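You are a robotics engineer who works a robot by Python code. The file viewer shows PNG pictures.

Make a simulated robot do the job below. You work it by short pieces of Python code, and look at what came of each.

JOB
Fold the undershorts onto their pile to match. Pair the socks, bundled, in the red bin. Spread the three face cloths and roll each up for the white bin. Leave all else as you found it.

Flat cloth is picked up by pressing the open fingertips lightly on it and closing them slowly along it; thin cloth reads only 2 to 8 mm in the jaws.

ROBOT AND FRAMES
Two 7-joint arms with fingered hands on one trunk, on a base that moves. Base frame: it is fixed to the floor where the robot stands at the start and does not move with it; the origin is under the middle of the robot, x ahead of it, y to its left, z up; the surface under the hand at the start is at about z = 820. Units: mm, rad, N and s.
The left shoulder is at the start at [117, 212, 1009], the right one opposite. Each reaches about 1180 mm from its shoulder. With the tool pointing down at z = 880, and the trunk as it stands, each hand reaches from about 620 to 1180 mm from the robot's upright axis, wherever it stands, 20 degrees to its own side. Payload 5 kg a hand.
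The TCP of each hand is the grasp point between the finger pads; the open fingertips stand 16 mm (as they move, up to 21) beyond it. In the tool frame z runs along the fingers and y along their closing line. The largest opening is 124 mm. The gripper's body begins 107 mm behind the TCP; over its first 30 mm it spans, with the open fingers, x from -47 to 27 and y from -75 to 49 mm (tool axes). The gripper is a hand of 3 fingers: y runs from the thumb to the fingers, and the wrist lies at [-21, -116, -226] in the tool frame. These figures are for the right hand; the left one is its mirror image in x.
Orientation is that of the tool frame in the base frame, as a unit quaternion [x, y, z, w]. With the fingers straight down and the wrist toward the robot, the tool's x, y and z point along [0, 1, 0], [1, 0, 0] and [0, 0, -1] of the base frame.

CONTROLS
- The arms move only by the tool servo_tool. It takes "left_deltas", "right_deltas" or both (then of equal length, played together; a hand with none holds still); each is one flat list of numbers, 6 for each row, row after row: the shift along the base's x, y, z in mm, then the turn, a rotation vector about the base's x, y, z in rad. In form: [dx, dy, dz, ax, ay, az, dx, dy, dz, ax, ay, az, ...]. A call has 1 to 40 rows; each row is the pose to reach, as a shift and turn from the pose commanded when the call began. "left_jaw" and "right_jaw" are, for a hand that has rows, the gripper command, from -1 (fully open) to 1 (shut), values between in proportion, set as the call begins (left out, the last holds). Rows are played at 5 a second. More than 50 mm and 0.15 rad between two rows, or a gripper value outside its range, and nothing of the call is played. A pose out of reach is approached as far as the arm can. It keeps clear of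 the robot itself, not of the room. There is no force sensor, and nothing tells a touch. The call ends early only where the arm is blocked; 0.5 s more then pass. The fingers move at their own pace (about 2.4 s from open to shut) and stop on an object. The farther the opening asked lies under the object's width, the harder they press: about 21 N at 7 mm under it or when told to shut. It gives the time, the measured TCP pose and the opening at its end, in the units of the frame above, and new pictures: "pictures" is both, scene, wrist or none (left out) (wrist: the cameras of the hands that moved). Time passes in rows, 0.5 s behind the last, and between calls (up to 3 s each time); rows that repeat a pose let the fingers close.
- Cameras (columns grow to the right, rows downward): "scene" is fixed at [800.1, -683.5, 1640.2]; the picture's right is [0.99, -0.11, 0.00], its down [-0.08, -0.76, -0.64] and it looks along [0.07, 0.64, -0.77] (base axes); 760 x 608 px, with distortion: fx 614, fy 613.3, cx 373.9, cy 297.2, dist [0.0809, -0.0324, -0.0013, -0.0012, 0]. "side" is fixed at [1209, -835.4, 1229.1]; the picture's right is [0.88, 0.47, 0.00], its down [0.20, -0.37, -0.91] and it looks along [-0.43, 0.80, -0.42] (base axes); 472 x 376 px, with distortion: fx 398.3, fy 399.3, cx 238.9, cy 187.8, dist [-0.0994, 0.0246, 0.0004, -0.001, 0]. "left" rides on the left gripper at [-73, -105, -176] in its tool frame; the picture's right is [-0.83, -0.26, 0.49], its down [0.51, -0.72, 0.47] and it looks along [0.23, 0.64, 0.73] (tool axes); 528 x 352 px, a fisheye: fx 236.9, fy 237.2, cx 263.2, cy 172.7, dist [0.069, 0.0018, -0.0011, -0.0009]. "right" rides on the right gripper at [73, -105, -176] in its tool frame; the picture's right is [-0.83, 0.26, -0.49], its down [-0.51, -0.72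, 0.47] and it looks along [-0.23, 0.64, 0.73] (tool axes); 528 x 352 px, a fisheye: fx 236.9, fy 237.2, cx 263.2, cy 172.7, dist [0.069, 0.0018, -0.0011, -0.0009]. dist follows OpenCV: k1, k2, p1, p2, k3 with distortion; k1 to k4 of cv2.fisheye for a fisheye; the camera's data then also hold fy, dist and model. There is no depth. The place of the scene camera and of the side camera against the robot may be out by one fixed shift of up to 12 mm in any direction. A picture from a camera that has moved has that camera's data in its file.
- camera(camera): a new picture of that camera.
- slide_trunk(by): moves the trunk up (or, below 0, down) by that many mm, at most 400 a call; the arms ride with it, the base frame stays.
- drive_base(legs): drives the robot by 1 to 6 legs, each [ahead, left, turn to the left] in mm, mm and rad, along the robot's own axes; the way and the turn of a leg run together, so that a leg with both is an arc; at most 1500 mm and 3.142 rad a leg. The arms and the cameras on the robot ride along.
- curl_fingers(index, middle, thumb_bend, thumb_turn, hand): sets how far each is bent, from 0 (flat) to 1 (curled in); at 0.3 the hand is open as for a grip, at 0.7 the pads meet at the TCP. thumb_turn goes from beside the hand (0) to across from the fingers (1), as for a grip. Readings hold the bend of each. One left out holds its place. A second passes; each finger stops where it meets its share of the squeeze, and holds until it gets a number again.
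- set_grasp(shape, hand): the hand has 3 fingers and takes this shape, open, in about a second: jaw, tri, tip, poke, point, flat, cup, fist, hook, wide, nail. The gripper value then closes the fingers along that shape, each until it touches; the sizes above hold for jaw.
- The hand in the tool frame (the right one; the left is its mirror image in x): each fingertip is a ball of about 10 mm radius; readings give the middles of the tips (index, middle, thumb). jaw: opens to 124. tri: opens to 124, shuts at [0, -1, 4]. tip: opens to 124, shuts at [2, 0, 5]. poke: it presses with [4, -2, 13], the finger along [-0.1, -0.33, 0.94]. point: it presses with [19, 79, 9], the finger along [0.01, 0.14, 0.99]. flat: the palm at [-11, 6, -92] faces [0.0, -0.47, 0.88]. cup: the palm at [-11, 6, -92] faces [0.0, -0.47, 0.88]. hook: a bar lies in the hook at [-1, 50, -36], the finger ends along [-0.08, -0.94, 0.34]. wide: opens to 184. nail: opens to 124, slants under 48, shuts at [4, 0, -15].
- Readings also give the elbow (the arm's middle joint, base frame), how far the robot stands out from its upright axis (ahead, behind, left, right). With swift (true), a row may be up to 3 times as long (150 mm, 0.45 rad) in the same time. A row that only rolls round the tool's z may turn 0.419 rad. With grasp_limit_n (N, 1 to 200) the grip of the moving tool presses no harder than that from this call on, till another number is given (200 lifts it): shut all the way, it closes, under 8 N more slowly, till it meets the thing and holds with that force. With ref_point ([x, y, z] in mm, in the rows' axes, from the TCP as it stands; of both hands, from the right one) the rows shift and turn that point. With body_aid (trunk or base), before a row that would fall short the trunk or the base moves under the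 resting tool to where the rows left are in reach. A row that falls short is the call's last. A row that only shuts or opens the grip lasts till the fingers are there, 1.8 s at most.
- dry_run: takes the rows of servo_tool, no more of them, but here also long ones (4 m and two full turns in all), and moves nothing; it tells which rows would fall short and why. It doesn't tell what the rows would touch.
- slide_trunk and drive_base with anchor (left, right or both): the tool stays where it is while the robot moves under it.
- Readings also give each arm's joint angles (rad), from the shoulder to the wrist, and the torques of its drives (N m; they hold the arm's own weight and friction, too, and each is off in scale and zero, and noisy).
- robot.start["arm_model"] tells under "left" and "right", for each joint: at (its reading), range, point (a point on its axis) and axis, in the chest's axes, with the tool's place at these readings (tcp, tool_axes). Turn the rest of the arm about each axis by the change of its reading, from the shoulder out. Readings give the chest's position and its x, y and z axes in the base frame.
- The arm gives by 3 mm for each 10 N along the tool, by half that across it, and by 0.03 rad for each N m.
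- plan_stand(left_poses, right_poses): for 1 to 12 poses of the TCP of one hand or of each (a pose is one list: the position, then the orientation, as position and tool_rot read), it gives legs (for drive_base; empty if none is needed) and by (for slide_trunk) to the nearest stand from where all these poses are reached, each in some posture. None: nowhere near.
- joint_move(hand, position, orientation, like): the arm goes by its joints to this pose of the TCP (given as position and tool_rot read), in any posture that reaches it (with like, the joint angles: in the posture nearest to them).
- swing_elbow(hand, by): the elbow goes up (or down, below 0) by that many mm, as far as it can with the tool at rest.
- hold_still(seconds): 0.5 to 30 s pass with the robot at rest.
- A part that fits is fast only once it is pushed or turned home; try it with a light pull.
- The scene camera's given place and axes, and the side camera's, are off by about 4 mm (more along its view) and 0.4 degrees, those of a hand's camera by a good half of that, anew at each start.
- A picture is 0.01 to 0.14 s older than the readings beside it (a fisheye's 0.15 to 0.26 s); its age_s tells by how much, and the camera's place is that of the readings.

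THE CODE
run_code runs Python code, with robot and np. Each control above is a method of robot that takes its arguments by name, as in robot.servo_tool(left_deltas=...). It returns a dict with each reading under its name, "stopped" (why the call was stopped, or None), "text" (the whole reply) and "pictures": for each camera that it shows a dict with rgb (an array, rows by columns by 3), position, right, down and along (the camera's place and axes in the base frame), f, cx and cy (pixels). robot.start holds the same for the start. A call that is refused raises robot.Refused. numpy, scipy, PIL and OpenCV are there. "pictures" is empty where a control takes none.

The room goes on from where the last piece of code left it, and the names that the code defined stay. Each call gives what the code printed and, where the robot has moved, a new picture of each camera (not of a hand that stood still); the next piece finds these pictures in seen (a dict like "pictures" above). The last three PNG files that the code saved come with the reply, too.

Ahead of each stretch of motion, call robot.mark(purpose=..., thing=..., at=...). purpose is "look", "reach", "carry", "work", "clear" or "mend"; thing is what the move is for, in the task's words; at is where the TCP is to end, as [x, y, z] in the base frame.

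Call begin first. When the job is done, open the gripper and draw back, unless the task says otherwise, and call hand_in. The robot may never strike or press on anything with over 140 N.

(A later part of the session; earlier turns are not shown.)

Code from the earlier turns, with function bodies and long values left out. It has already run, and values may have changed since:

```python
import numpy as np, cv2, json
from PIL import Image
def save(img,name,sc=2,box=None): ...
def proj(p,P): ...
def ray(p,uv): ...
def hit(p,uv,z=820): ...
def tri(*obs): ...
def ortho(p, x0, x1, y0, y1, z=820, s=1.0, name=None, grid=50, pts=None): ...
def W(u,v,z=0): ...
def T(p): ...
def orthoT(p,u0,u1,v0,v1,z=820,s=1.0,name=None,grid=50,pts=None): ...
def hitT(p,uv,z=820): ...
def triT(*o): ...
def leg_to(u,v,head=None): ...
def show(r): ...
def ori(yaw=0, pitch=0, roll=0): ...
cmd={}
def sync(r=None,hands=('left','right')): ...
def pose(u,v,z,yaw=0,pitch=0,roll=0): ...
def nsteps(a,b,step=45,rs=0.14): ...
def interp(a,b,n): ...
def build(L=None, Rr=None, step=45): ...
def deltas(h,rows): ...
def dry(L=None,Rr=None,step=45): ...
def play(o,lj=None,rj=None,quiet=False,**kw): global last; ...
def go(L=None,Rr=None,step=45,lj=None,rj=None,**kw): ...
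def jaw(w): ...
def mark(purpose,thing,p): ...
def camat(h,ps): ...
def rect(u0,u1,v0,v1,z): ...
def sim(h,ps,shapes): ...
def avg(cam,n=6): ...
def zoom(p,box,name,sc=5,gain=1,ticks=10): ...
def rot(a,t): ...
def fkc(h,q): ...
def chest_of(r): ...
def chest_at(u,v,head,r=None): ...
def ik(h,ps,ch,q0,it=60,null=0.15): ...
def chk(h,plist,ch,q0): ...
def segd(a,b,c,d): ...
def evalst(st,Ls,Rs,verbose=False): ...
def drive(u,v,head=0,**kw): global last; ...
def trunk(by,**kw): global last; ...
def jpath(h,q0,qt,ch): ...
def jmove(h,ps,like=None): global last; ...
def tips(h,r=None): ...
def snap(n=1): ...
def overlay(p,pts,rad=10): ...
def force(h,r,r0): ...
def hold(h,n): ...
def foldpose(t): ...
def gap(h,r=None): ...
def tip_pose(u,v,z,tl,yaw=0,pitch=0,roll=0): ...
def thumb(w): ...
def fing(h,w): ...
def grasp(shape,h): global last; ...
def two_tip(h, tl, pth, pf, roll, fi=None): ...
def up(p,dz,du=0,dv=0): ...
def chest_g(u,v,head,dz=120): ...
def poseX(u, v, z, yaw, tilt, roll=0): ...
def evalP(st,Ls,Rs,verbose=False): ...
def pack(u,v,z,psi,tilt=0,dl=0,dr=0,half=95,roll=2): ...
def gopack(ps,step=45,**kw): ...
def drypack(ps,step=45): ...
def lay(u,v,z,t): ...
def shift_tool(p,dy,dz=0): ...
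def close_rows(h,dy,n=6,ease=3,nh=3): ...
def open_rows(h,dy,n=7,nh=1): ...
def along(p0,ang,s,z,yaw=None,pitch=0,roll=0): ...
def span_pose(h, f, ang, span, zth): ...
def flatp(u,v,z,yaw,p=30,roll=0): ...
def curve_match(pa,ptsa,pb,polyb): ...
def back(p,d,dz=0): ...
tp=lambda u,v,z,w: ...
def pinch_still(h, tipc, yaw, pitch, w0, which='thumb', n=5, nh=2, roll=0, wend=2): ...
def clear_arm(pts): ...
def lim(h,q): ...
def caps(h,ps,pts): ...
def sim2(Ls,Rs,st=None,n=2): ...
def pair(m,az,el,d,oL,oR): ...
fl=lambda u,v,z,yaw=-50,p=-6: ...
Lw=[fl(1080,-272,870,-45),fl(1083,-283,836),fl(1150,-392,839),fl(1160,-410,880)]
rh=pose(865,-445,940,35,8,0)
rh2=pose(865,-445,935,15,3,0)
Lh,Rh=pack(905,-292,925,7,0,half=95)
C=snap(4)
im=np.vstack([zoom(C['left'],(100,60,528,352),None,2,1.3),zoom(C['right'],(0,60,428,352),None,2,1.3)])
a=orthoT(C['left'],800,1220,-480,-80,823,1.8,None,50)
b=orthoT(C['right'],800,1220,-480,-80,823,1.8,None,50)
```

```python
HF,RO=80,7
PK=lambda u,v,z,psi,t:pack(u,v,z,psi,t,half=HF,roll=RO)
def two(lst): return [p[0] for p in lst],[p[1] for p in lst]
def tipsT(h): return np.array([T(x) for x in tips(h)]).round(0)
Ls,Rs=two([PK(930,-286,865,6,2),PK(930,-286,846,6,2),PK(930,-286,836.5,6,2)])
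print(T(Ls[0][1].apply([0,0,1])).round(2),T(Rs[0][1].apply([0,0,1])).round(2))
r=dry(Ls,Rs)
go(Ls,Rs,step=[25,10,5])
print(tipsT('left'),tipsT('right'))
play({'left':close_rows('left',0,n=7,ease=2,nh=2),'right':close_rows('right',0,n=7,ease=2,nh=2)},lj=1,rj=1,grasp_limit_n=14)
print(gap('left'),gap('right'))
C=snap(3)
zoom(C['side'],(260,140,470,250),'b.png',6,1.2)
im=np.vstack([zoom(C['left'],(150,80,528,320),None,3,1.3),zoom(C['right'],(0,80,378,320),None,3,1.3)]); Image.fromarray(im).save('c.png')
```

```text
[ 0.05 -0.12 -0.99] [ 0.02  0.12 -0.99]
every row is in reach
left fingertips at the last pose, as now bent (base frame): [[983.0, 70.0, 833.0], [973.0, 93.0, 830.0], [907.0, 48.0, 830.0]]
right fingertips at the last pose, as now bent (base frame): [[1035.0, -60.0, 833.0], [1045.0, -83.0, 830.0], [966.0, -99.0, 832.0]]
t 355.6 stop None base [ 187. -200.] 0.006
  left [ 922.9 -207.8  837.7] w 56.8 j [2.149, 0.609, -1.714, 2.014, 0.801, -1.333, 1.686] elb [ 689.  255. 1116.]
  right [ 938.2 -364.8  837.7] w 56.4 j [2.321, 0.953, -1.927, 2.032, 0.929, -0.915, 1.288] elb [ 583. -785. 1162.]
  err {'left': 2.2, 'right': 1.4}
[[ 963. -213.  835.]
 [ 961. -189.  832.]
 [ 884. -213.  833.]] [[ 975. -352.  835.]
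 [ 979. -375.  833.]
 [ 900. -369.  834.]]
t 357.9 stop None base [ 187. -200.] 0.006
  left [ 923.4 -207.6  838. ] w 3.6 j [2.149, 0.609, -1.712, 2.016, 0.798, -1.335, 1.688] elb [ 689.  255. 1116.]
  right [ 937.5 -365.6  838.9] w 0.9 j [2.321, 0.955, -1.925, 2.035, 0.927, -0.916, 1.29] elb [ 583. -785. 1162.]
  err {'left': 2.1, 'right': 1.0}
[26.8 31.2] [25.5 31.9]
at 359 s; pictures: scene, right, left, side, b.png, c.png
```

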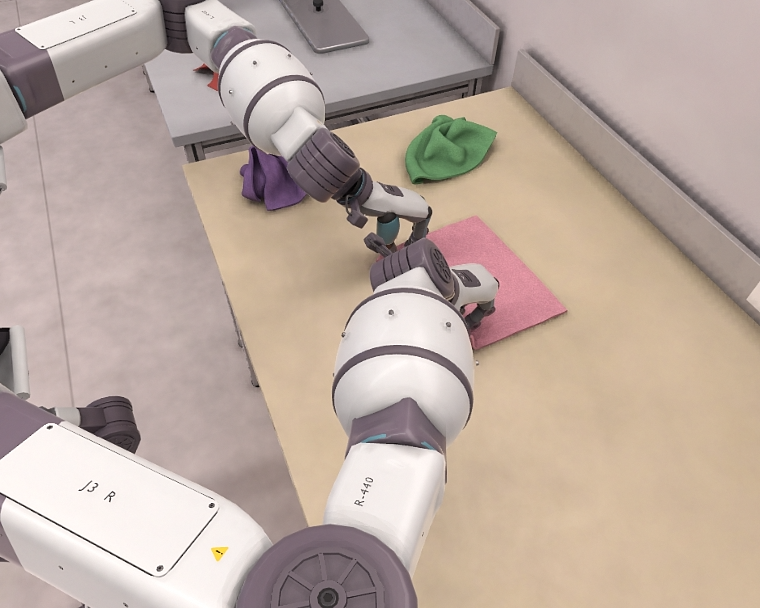

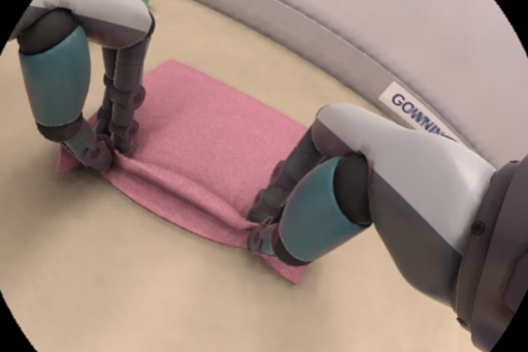

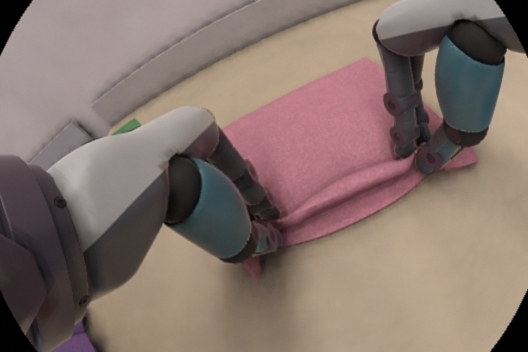

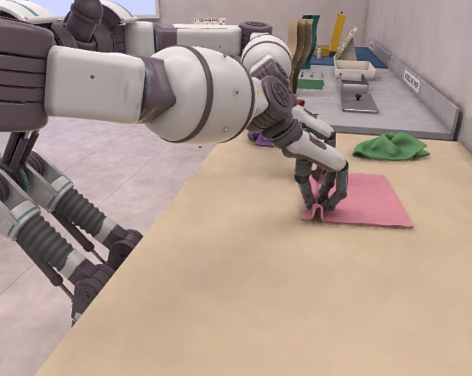

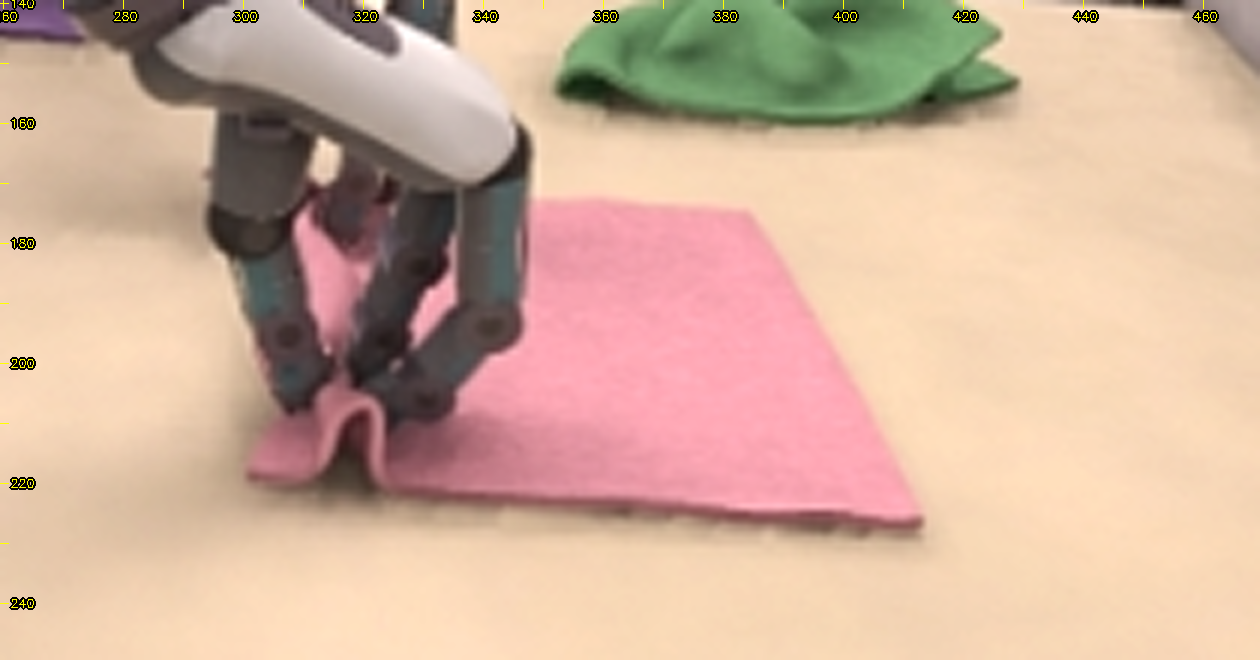

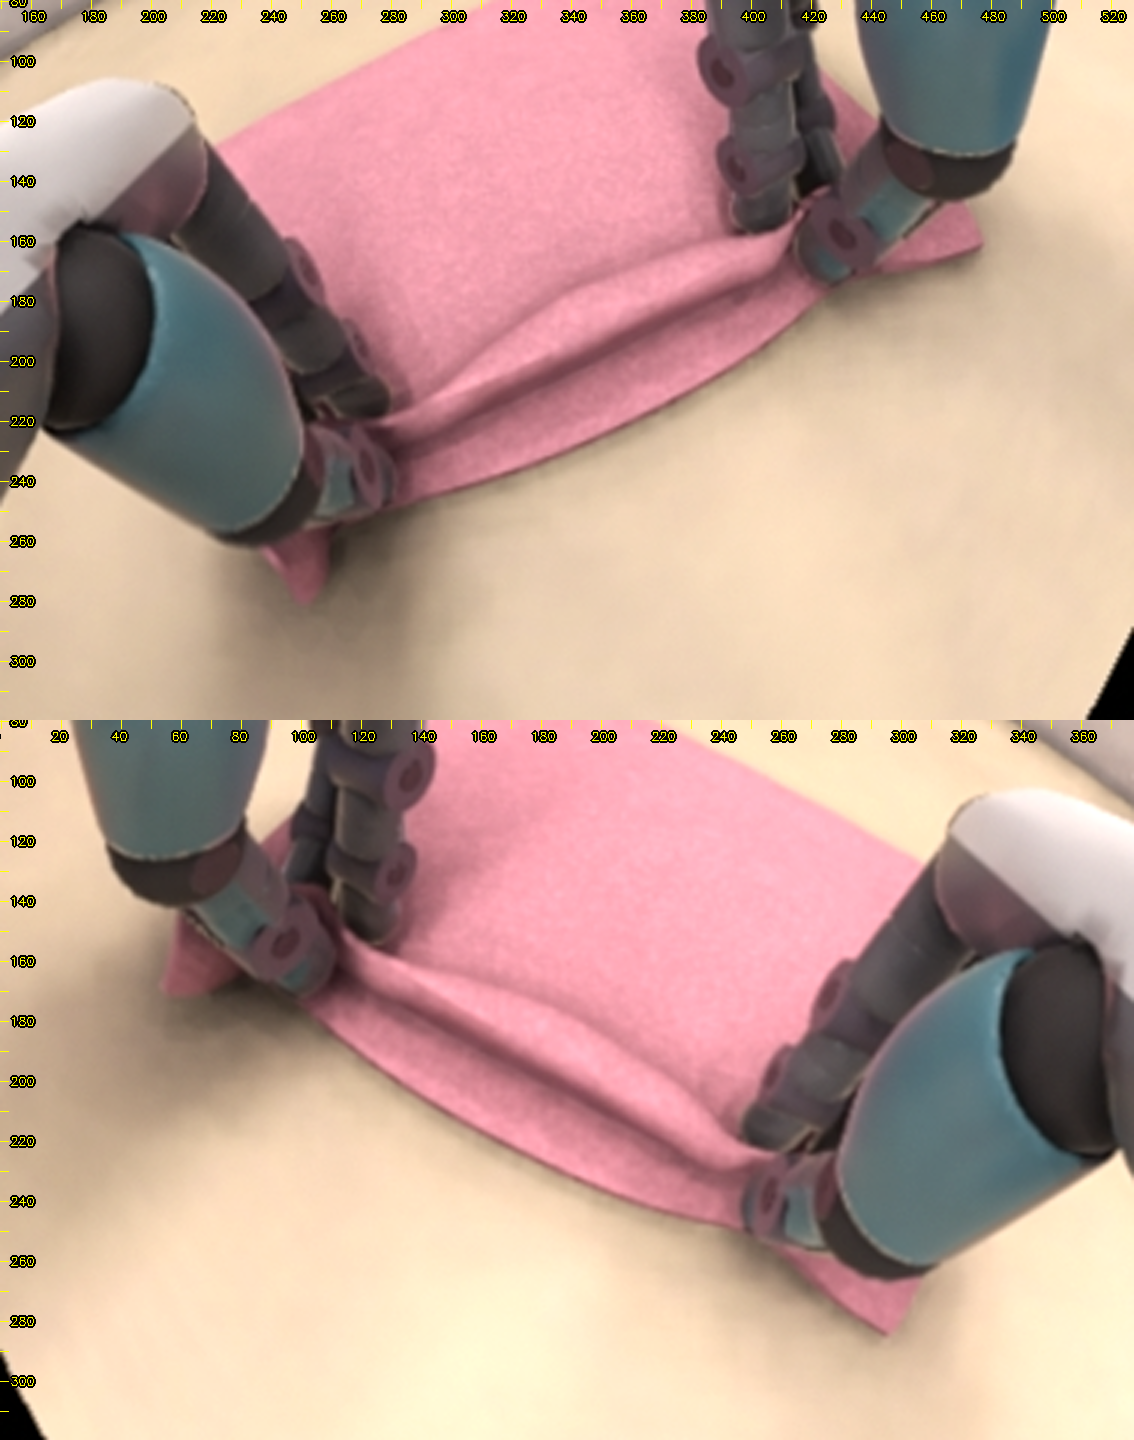

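```python
mark('work','pink face cloth',PK(1060,-220,860,0,40)[1])
Ls,Rs=two([PK(927,-286,865,6,2),PK(895,-265,960,4,0),PK(850,-235,1045,1,-4),PK(840,-228,1058,0,-5)])
go(Ls,Rs,step=[12,28,24,8])
print(gap('left'),gap('right'))
C=snap(1)
zoom(C['side'],(220,40,420,230),'b.png',5,1.2)
```

```text
t 362.4 stop None base [ 187. -200.] 0.006
  left [ 841.2 -147.8 1058.2] w 0.1 j [2.428, 0.787, -1.489, 2.142, 1.346, -1.473, 1.415] elb [ 626.  323. 1223.]
  right [ 840.2 -307.2 1057.3] w 0.0 j [2.649, 0.897, -1.749, 2.171, 1.415, -1.309, 1.363] elb [ 575. -764. 1271.]
  err {'left': 1.2, 'right': 1.1}
[23.3 25.4] [22.4 24.8]
at 363 s; pictures: scene, right, left, side, b.png
```

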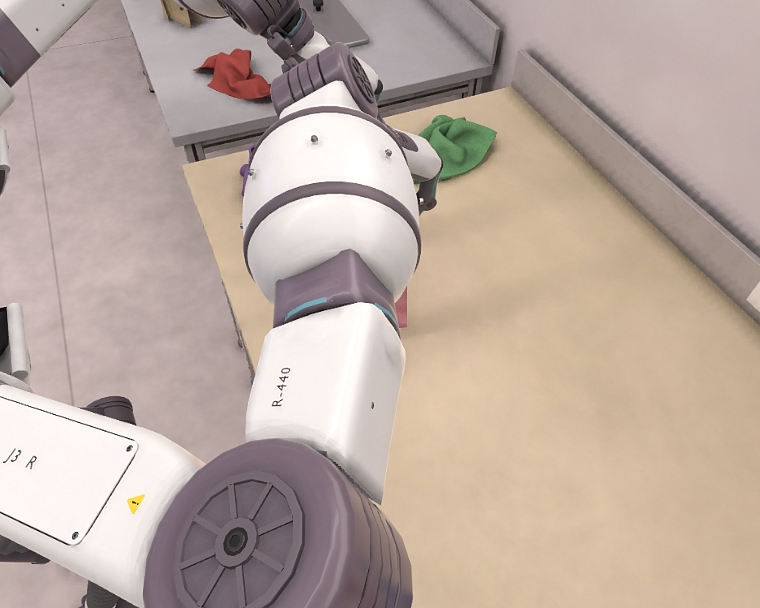

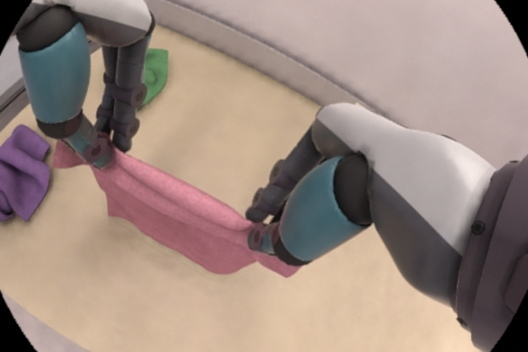

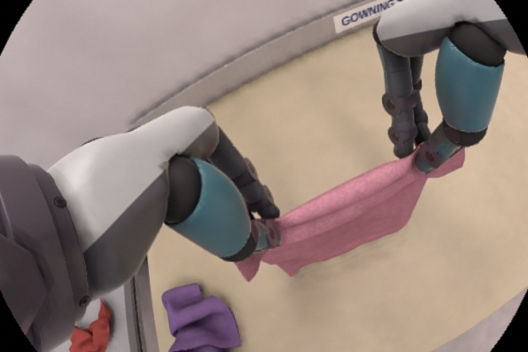

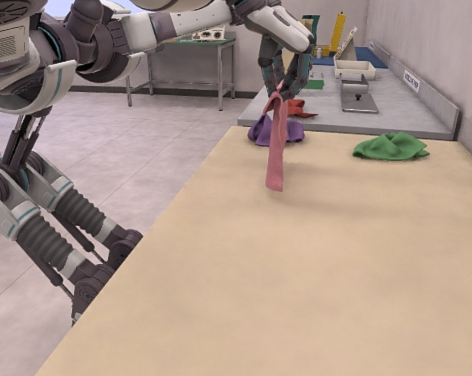

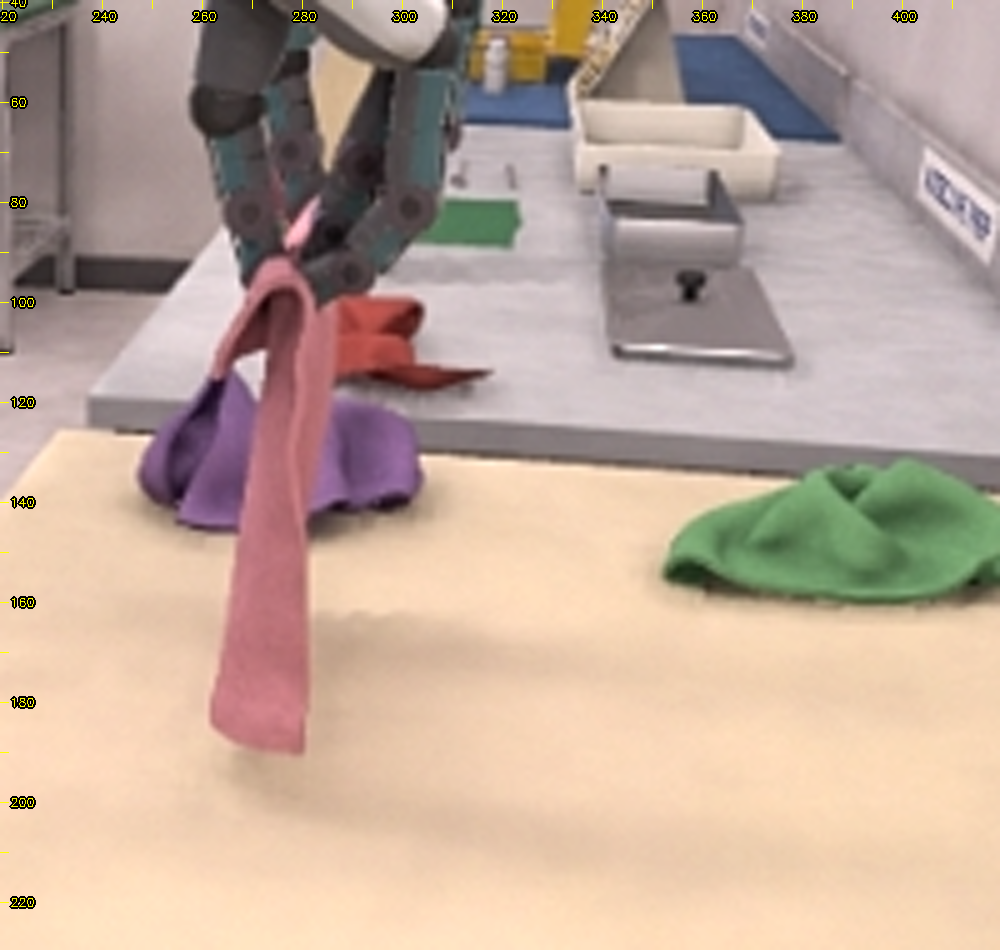

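```python
print(hitT(C['side'],(280,190),850),hitT(C['side'],(280,190),830))
lay=[PK(862,-226,1035,0,-3),PK(915,-224,1000,0,0),PK(1010,-222,925,0,12),PK(1085,-220,875,0,28)]
tuck=[PK(1082,-220,866,0,40),PK(1068,-220,851,0,45),PK(1052,-220,847,0,46)]
Ls,Rs=two(lay+tuck); sim2(Ls,Rs)
Ls,Rs=two(lay); go(Ls,Rs,step=[14,20,24,20])
C=snap(1)
zoom(C['side'],(250,100,470,240),'b.png',5,1.2)
```

```text
[ 849.5 -342.4  850. ] [ 845.7 -300.1  830. ]
L e0 lim0.38 elb[ 639.  322. 1180.] clr288 | R e0 lim0.36 elb[ 607. -761. 1171.] clr279 | self 14 dist 160
L e0 lim0.46 elb[ 648.  315. 1147.] clr255 | R e0 lim0.44 elb[ 621. -750. 1137.] clr245 | self 14 dist 160
L e0 lim0.58 elb[ 655.  301. 1070.] clr178 | R e0 lim0.56 elb[ 632. -732. 1065.] clr173 | self 14 dist 160
L e0 lim0.69 elb[645. 284. 986.] clr94 | R e0 lim0.67 elb[ 627. -712.  986.] clr94 | self 14 dist 160
L e0 lim0.65 elb[616. 282. 923.] clr31 | R e0 lim0.63 elb[ 597. -710.  926.] clr34 | self 14 dist 160
L e0 lim0.62 elb[588. 277. 877.] clr-12 | R e0 lim0.60 elb[ 571. -706.  884.] clr2 | self 14 dist 160
L e0 lim0.58 elb[569. 273. 851.] clr-22 | R e0 lim0.57 elb[ 552. -703.  861.] clr-11 | self 14 dist 160
t 369.7 stop None base [ 187. -200.] 0.006
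  left [1085.3 -140.6  874.9] w 0.1 j [2.056, 0.696, -1.674, 1.824, 0.293, -1.016, 1.595] elb [ 663.  289. 1084.]
  right [1085.7 -298.7  875.1] w 0.0 j [2.21, 0.742, -1.873, 1.841, 0.304, -0.941, 1.714] elb [ 656. -711. 1135.]
  err {'left': 0.7, 'right': 1.5}
at 370 s; pictures: scene, right, left, side, b.png
```

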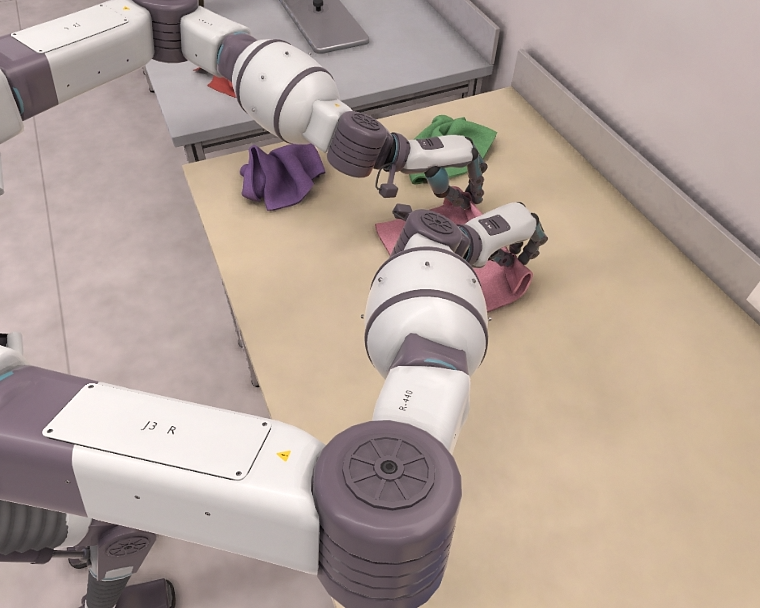

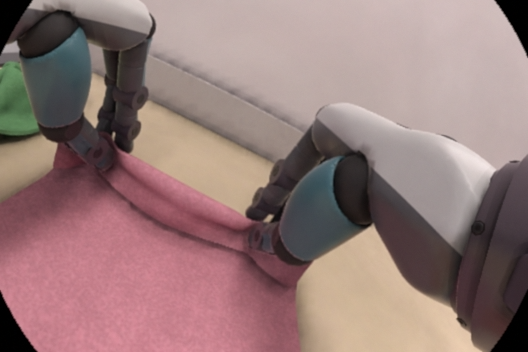

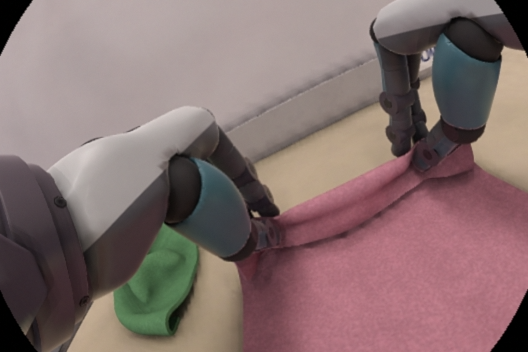

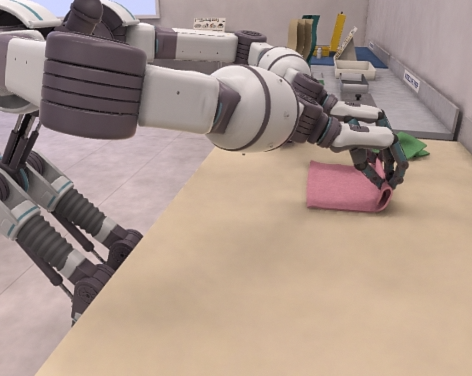

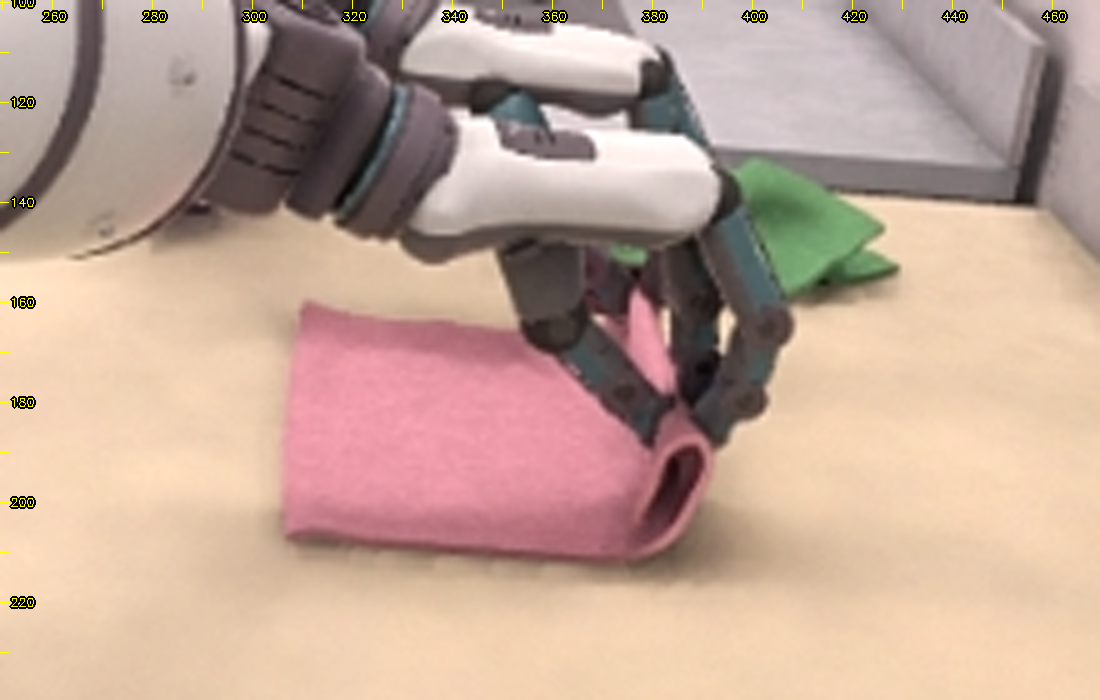

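```python
tuck=[PK(1068,-220,866,0,37),PK(1045,-220,855,0,43),PK(1026,-220,850,0,45)]
Ls,Rs=two(tuck); go(Ls,Rs,step=9)
C=snap(2)
zoom(C['side'],(290,130,430,230),'b.png',8,1.2)
im=np.vstack([zoom(C['left'],(150,80,528,320),None,3,1.3),zoom(C['right'],(0,80,378,320),None,3,1.3)]); Image.fromarray(im).save('c.png')
```

```text
t 372.0 stop None base [ 187. -200.] 0.006
  left [1027.2 -141.1  850.6] w 0.1 j [1.883, 0.756, -1.691, 1.997, -0.258, -1.164, 1.815] elb [ 636.  315. 1022.]
  right [1026.  -299.6  849.1] w 0.0 j [2.016, 0.813, -1.859, 2.016, -0.265, -1.143, 1.939] elb [ 628. -737. 1066.]
  err {'left': 1.7, 'right': 1.0}
at 372 s; pictures: scene, right, left, side, b.png, c.png
```

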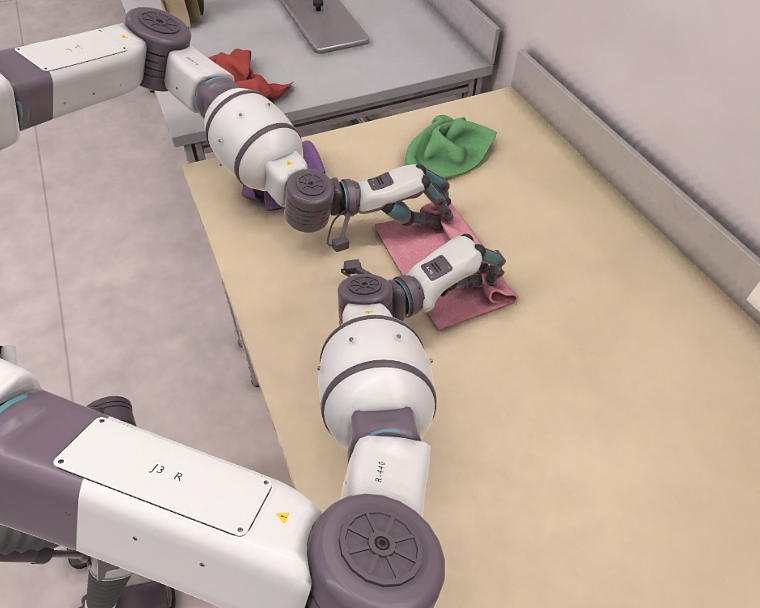

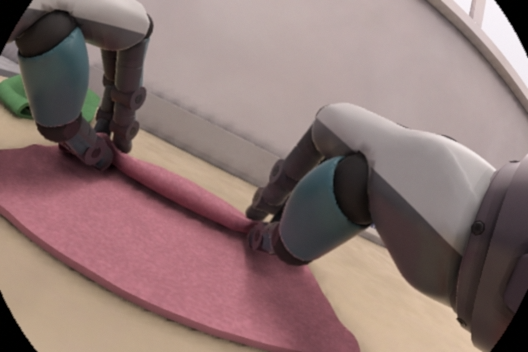

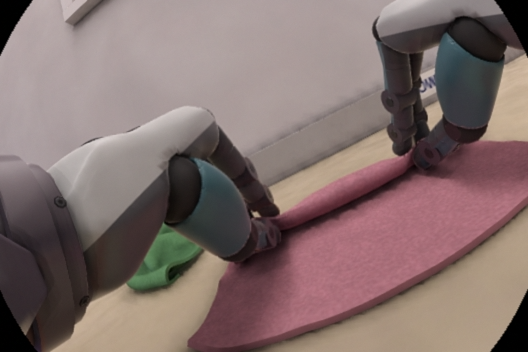

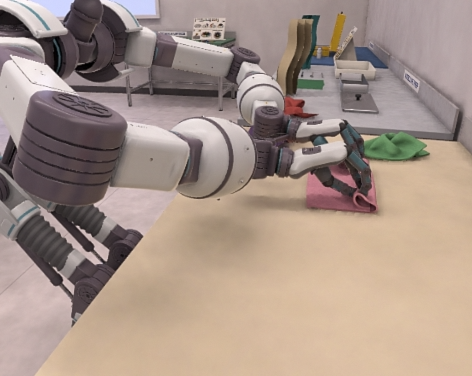

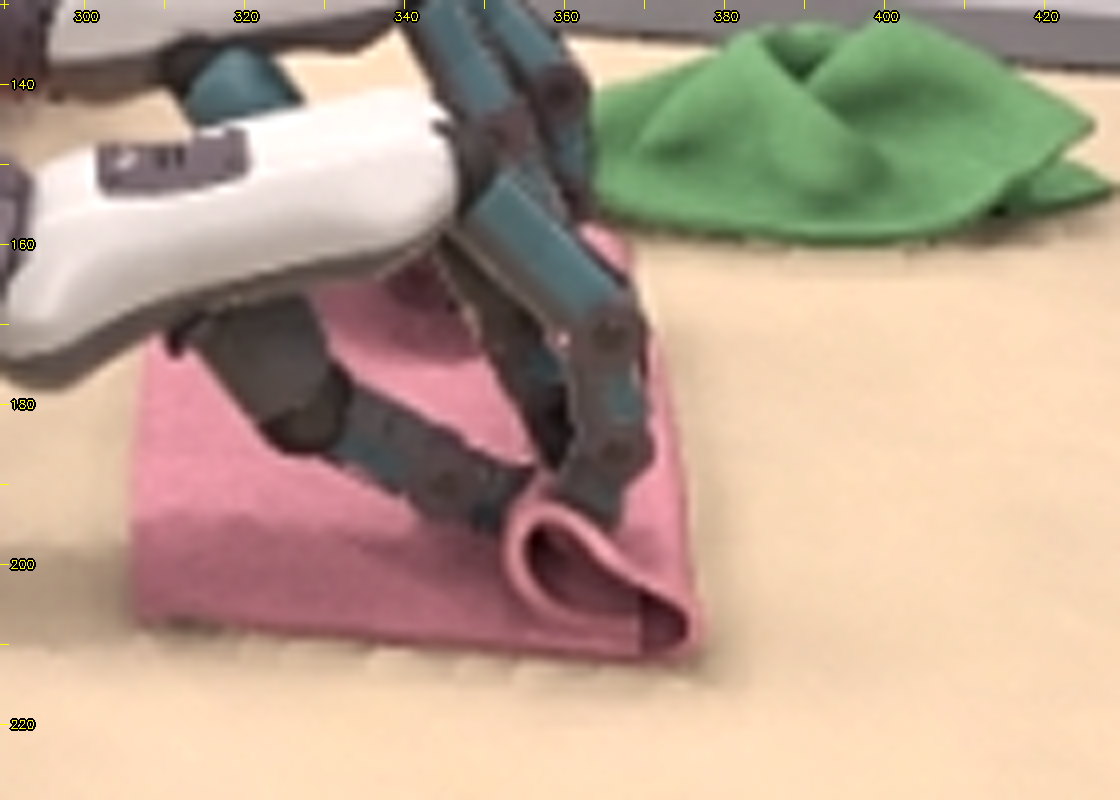

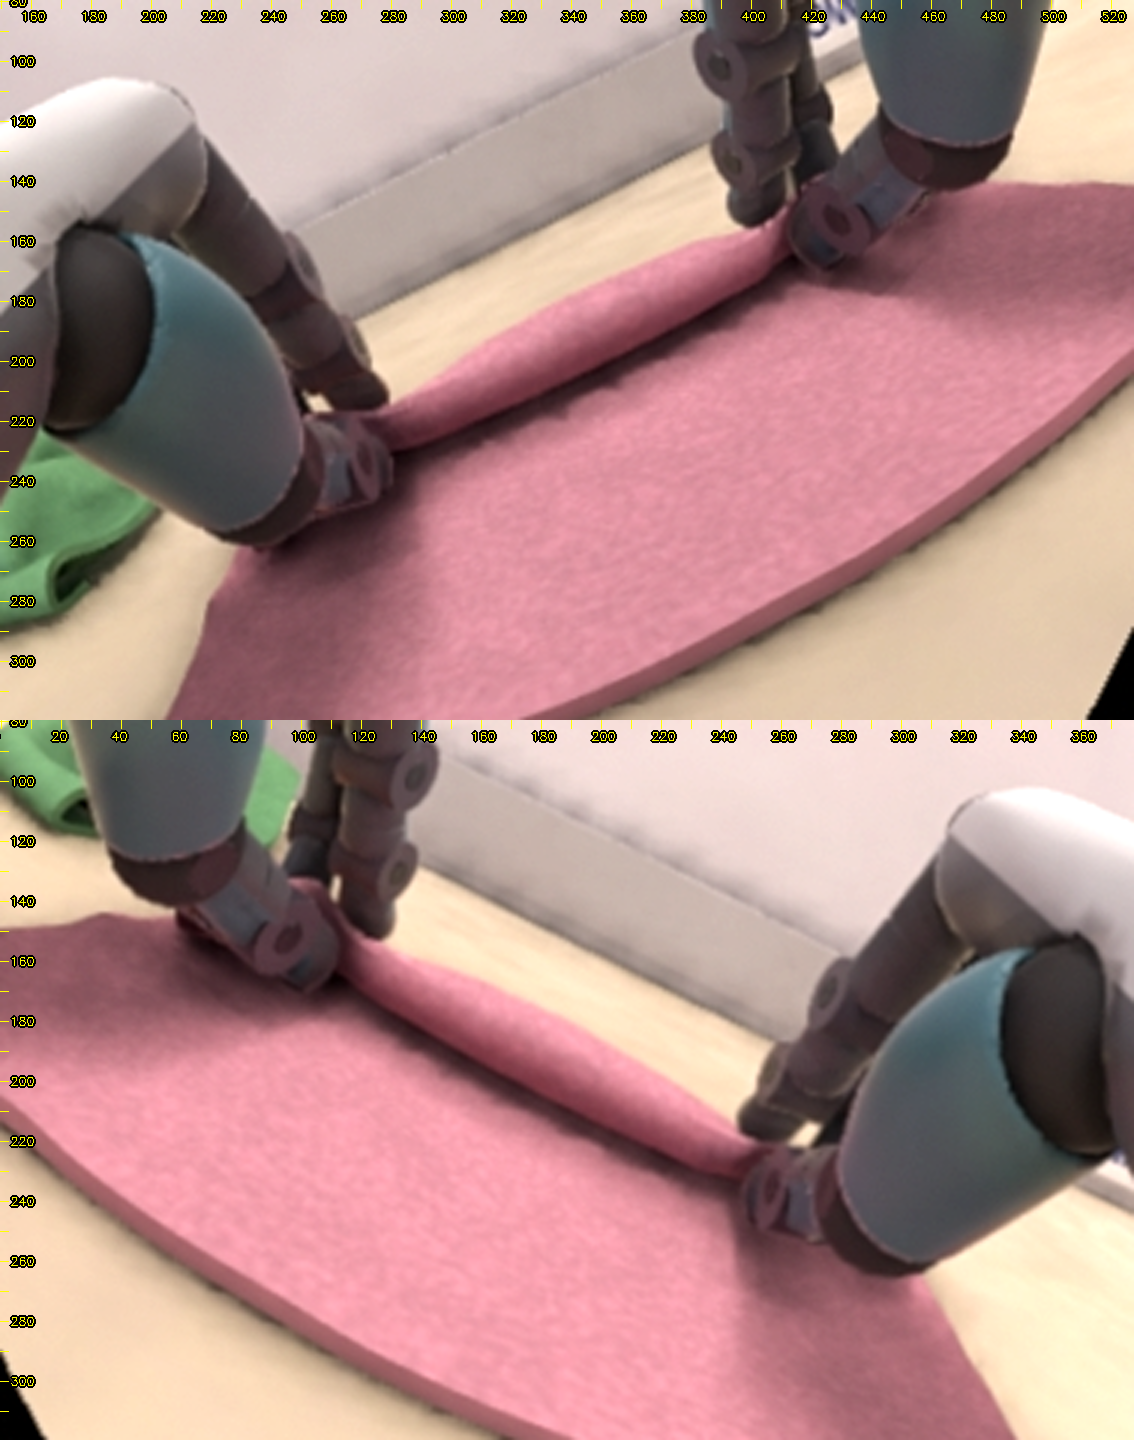

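```python
def PT(ut,v,zt,psi,t,w,half=None):
    # both hands with thumb-tip centres on the line through (ut,v) at height zt
    a,b=pack(ut,v,zt,psi,t,half=half or HF,roll=RO)
    return tuple((p[0]-p[1].apply(thumb(w)),p[1]) for p in (a,b))
print(tipsT('left'),tipsT('right'))
W1=82
seq=[PT(1020+(1000-1020)*min(1,(i+1)/4),-220,838,0,45-3*(i+1),W1*(i+1)/7) for i in range(7)]
seq+=[PT(1000,-220,z,0,t,W1) for z,t in[(837,18),(836,12),(835,7)]]
Ls,Rs=two(seq); play({'left':Ls,'right':Rs},lj=jaw(W1),rj=jaw(W1))
print(tipsT('left'),tipsT('right'))
C=snap(2)
zoom(C['side'],(290,130,430,230),'b.png',8,1.2)
im=np.vstack([zoom(C['left'],(150,80,528,320),None,3,1.3),zoom(C['right'],(0,80,378,320),None,3,1.3)]); Image.fromarray(im).save('c.png')
```

```text
[[1036. -150.  852.]
 [1034. -126.  850.]
 [1021. -141.  838.]] [[1033. -289.  849.]
 [1035. -315.  849.]
 [1018. -299.  835.]]
t 374.5 stop None base [ 187. -200.] 0.006
  left [1052.2 -139.5  843.9] w 79.1 j [2.114, 0.668, -1.672, 1.747, 0.799, -1.052, 1.353] elb [ 671.  279. 1106.]
  right [1052.1 -301.2  842.9] w 77.4 j [2.29, 0.707, -1.909, 1.768, 0.853, -0.92, 1.431] elb [ 663. -701. 1169.]
  err {'left': 1.6, 'right': 2.6}
[[1103. -148.  846.]
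 [1104. -125.  845.]
 [1002. -140.  834.]] [[1103. -293.  845.]
 [1102. -315.  842.]
 [1002. -301.  835.]]
at 375 s; pictures: scene, right, left, side, b.png, c.png
```

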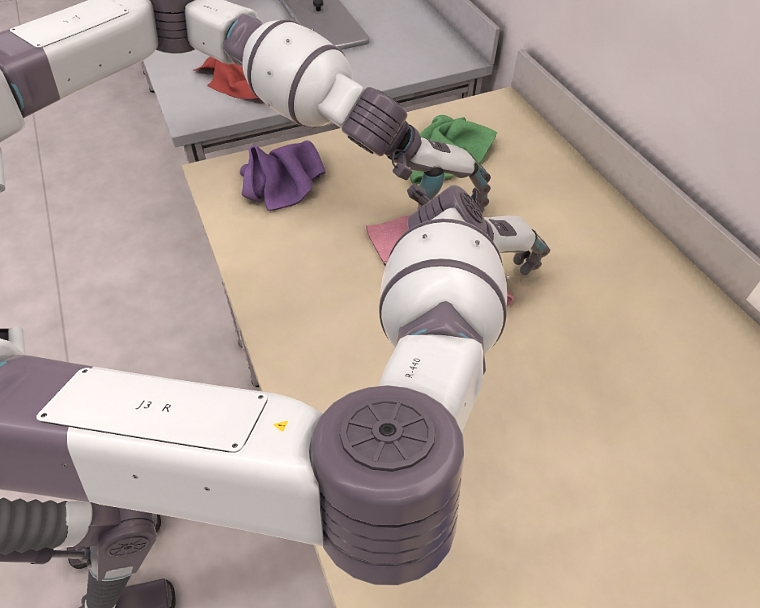

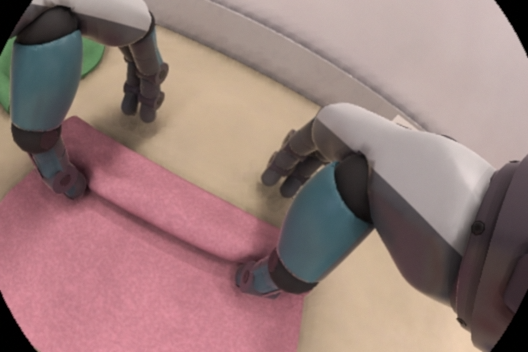

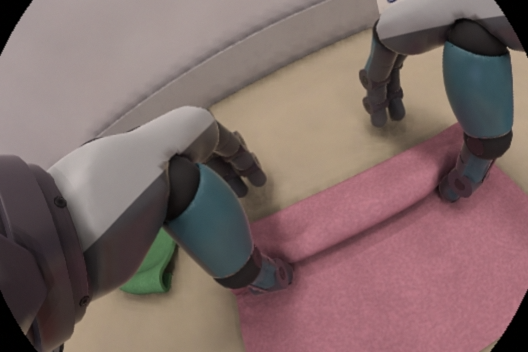

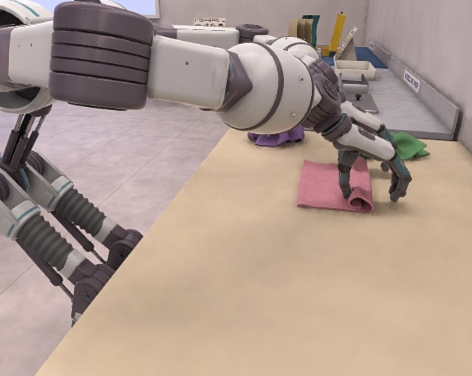

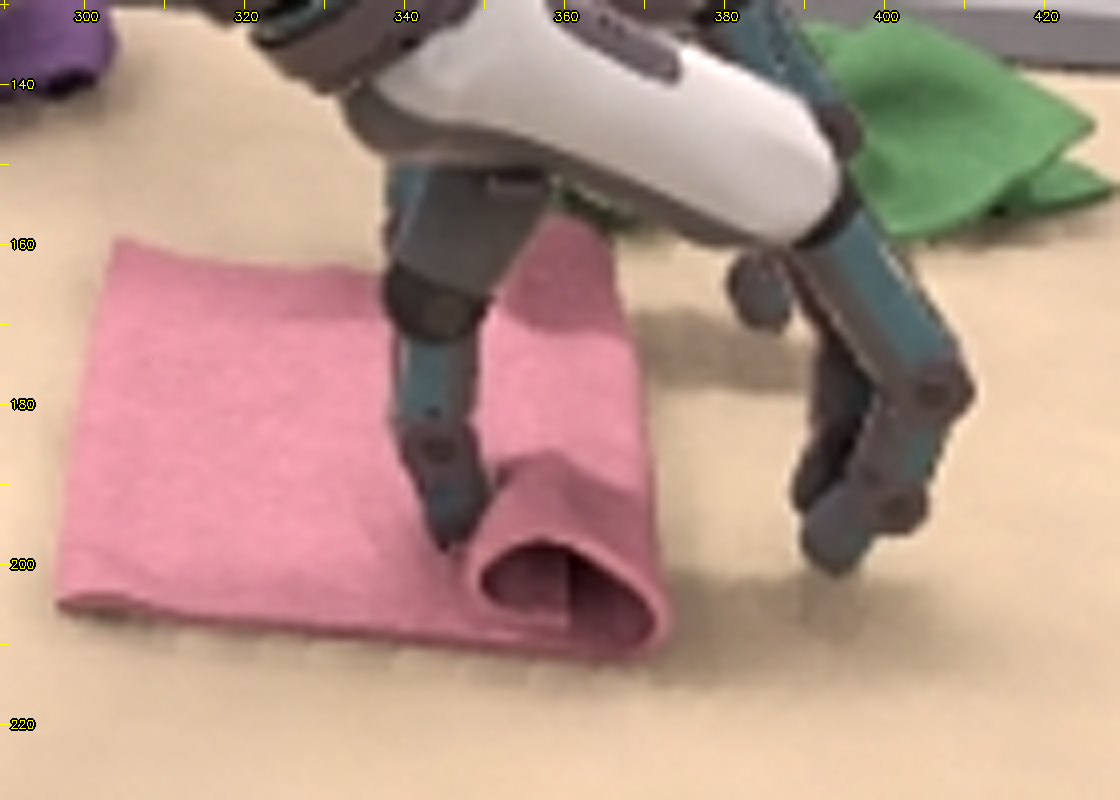

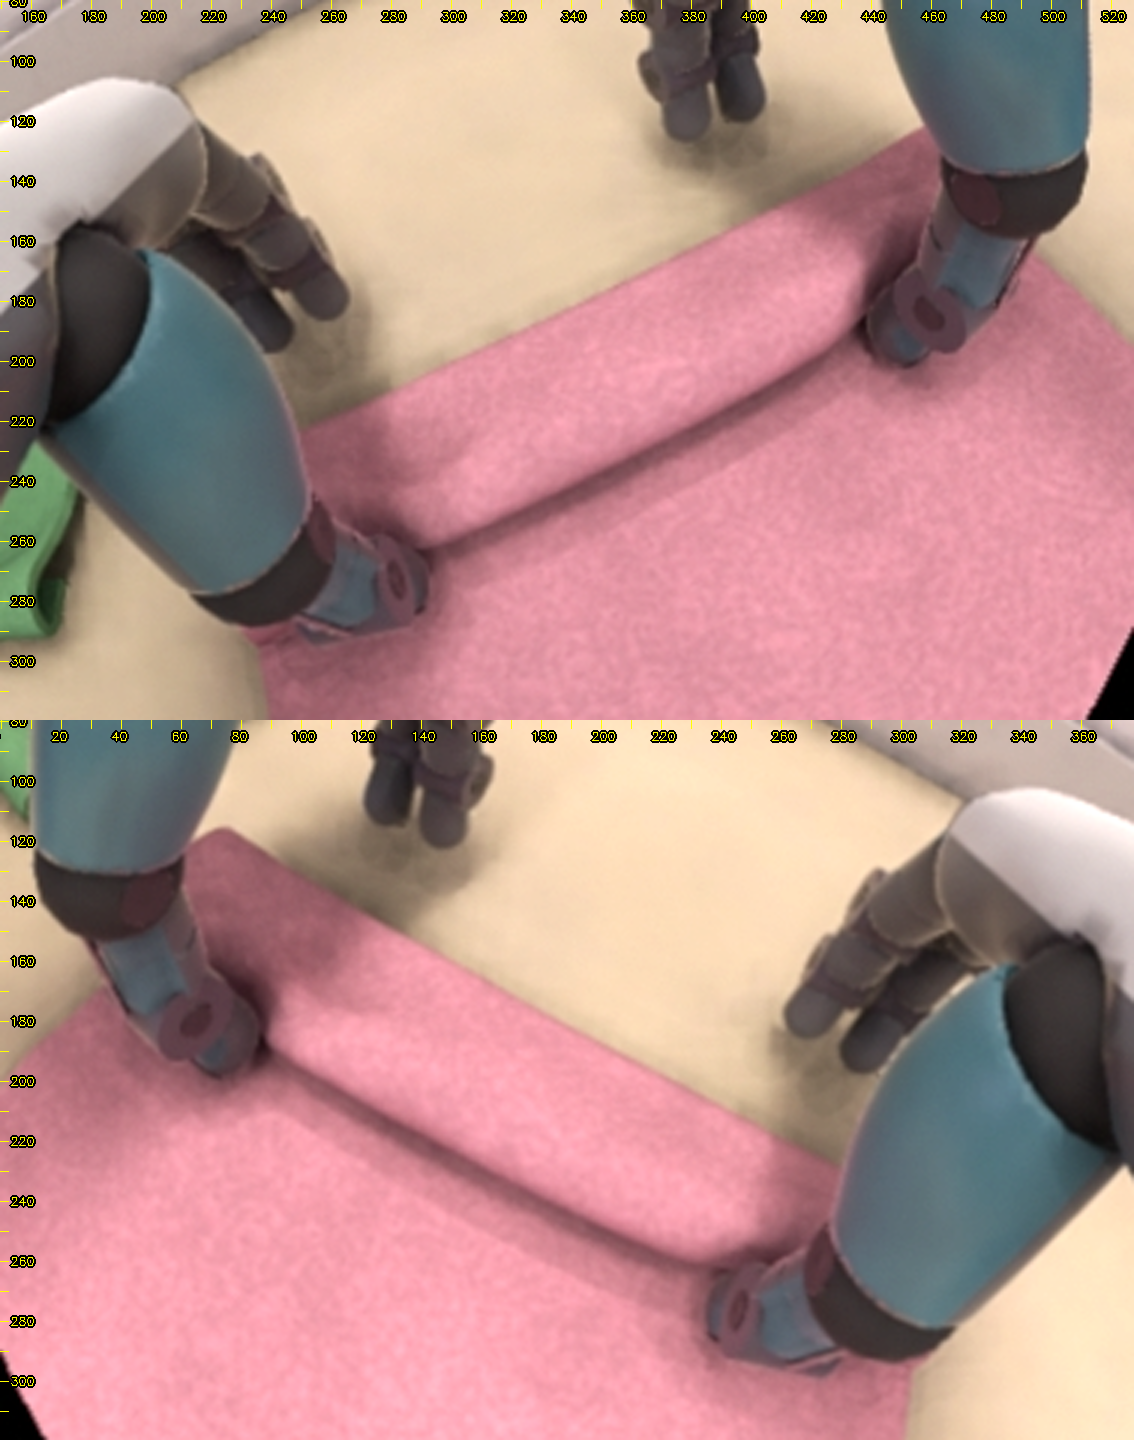

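```python
seq=[PK(1047,-220,841,0,2),PK(1044,-220,838.5,0,-3),PK(1044,-220,838,0,-4),PK(1044,-220,838,0,-5),PK(1045,-220,838.5,0,-5),PK(1045,-220,839.5,0,-4),PK(1045,-220,841,0,-2),PK(1045,-220,842,0,0),PK(1045,-220,843,0,2),PK(1045,-220,844,0,3)]
Ls,Rs=two(seq); play({'left':Ls,'right':Rs},lj=1,rj=1)
print(tipsT('left'),tipsT('right'),gap('left'),gap('right'))
def look2(box=(280,130,420,230)):
    global C
    C=snap(2)
    zoom(C['side'],box,'b.png',8,1.2)
    im=np.vstack([zoom(C['left'],(150,80,528,320),None,2,1.3),zoom(C['right'],(0,80,378,320),None,2,1.3)]); Image.fromarray(im).save('c.png')
look2()
```

```text
t 377.2 stop None base [ 187. -200.] 0.006
  left [1045.9 -141.6  843.4] w 23.1 j [2.128, 0.66, -1.674, 1.724, 0.899, -1.066, 1.302] elb [ 677.  273. 1110.]
  right [1044.5 -299.3  842.9] w 18.0 j [2.3, 0.698, -1.909, 1.747, 0.963, -0.925, 1.368] elb [ 664. -693. 1171.]
  err {'left': 1.9, 'right': 1.4}
[[1063. -151.  840.]
 [1067. -127.  838.]
 [1024. -141.  839.]] [[1060. -291.  840.]
 [1063. -313.  837.]
 [1022. -298.  837.]] [40.5 45.7] [38.6 43.4]
at 378 s; pictures: scene, right, left, side, b.png, c.png
```

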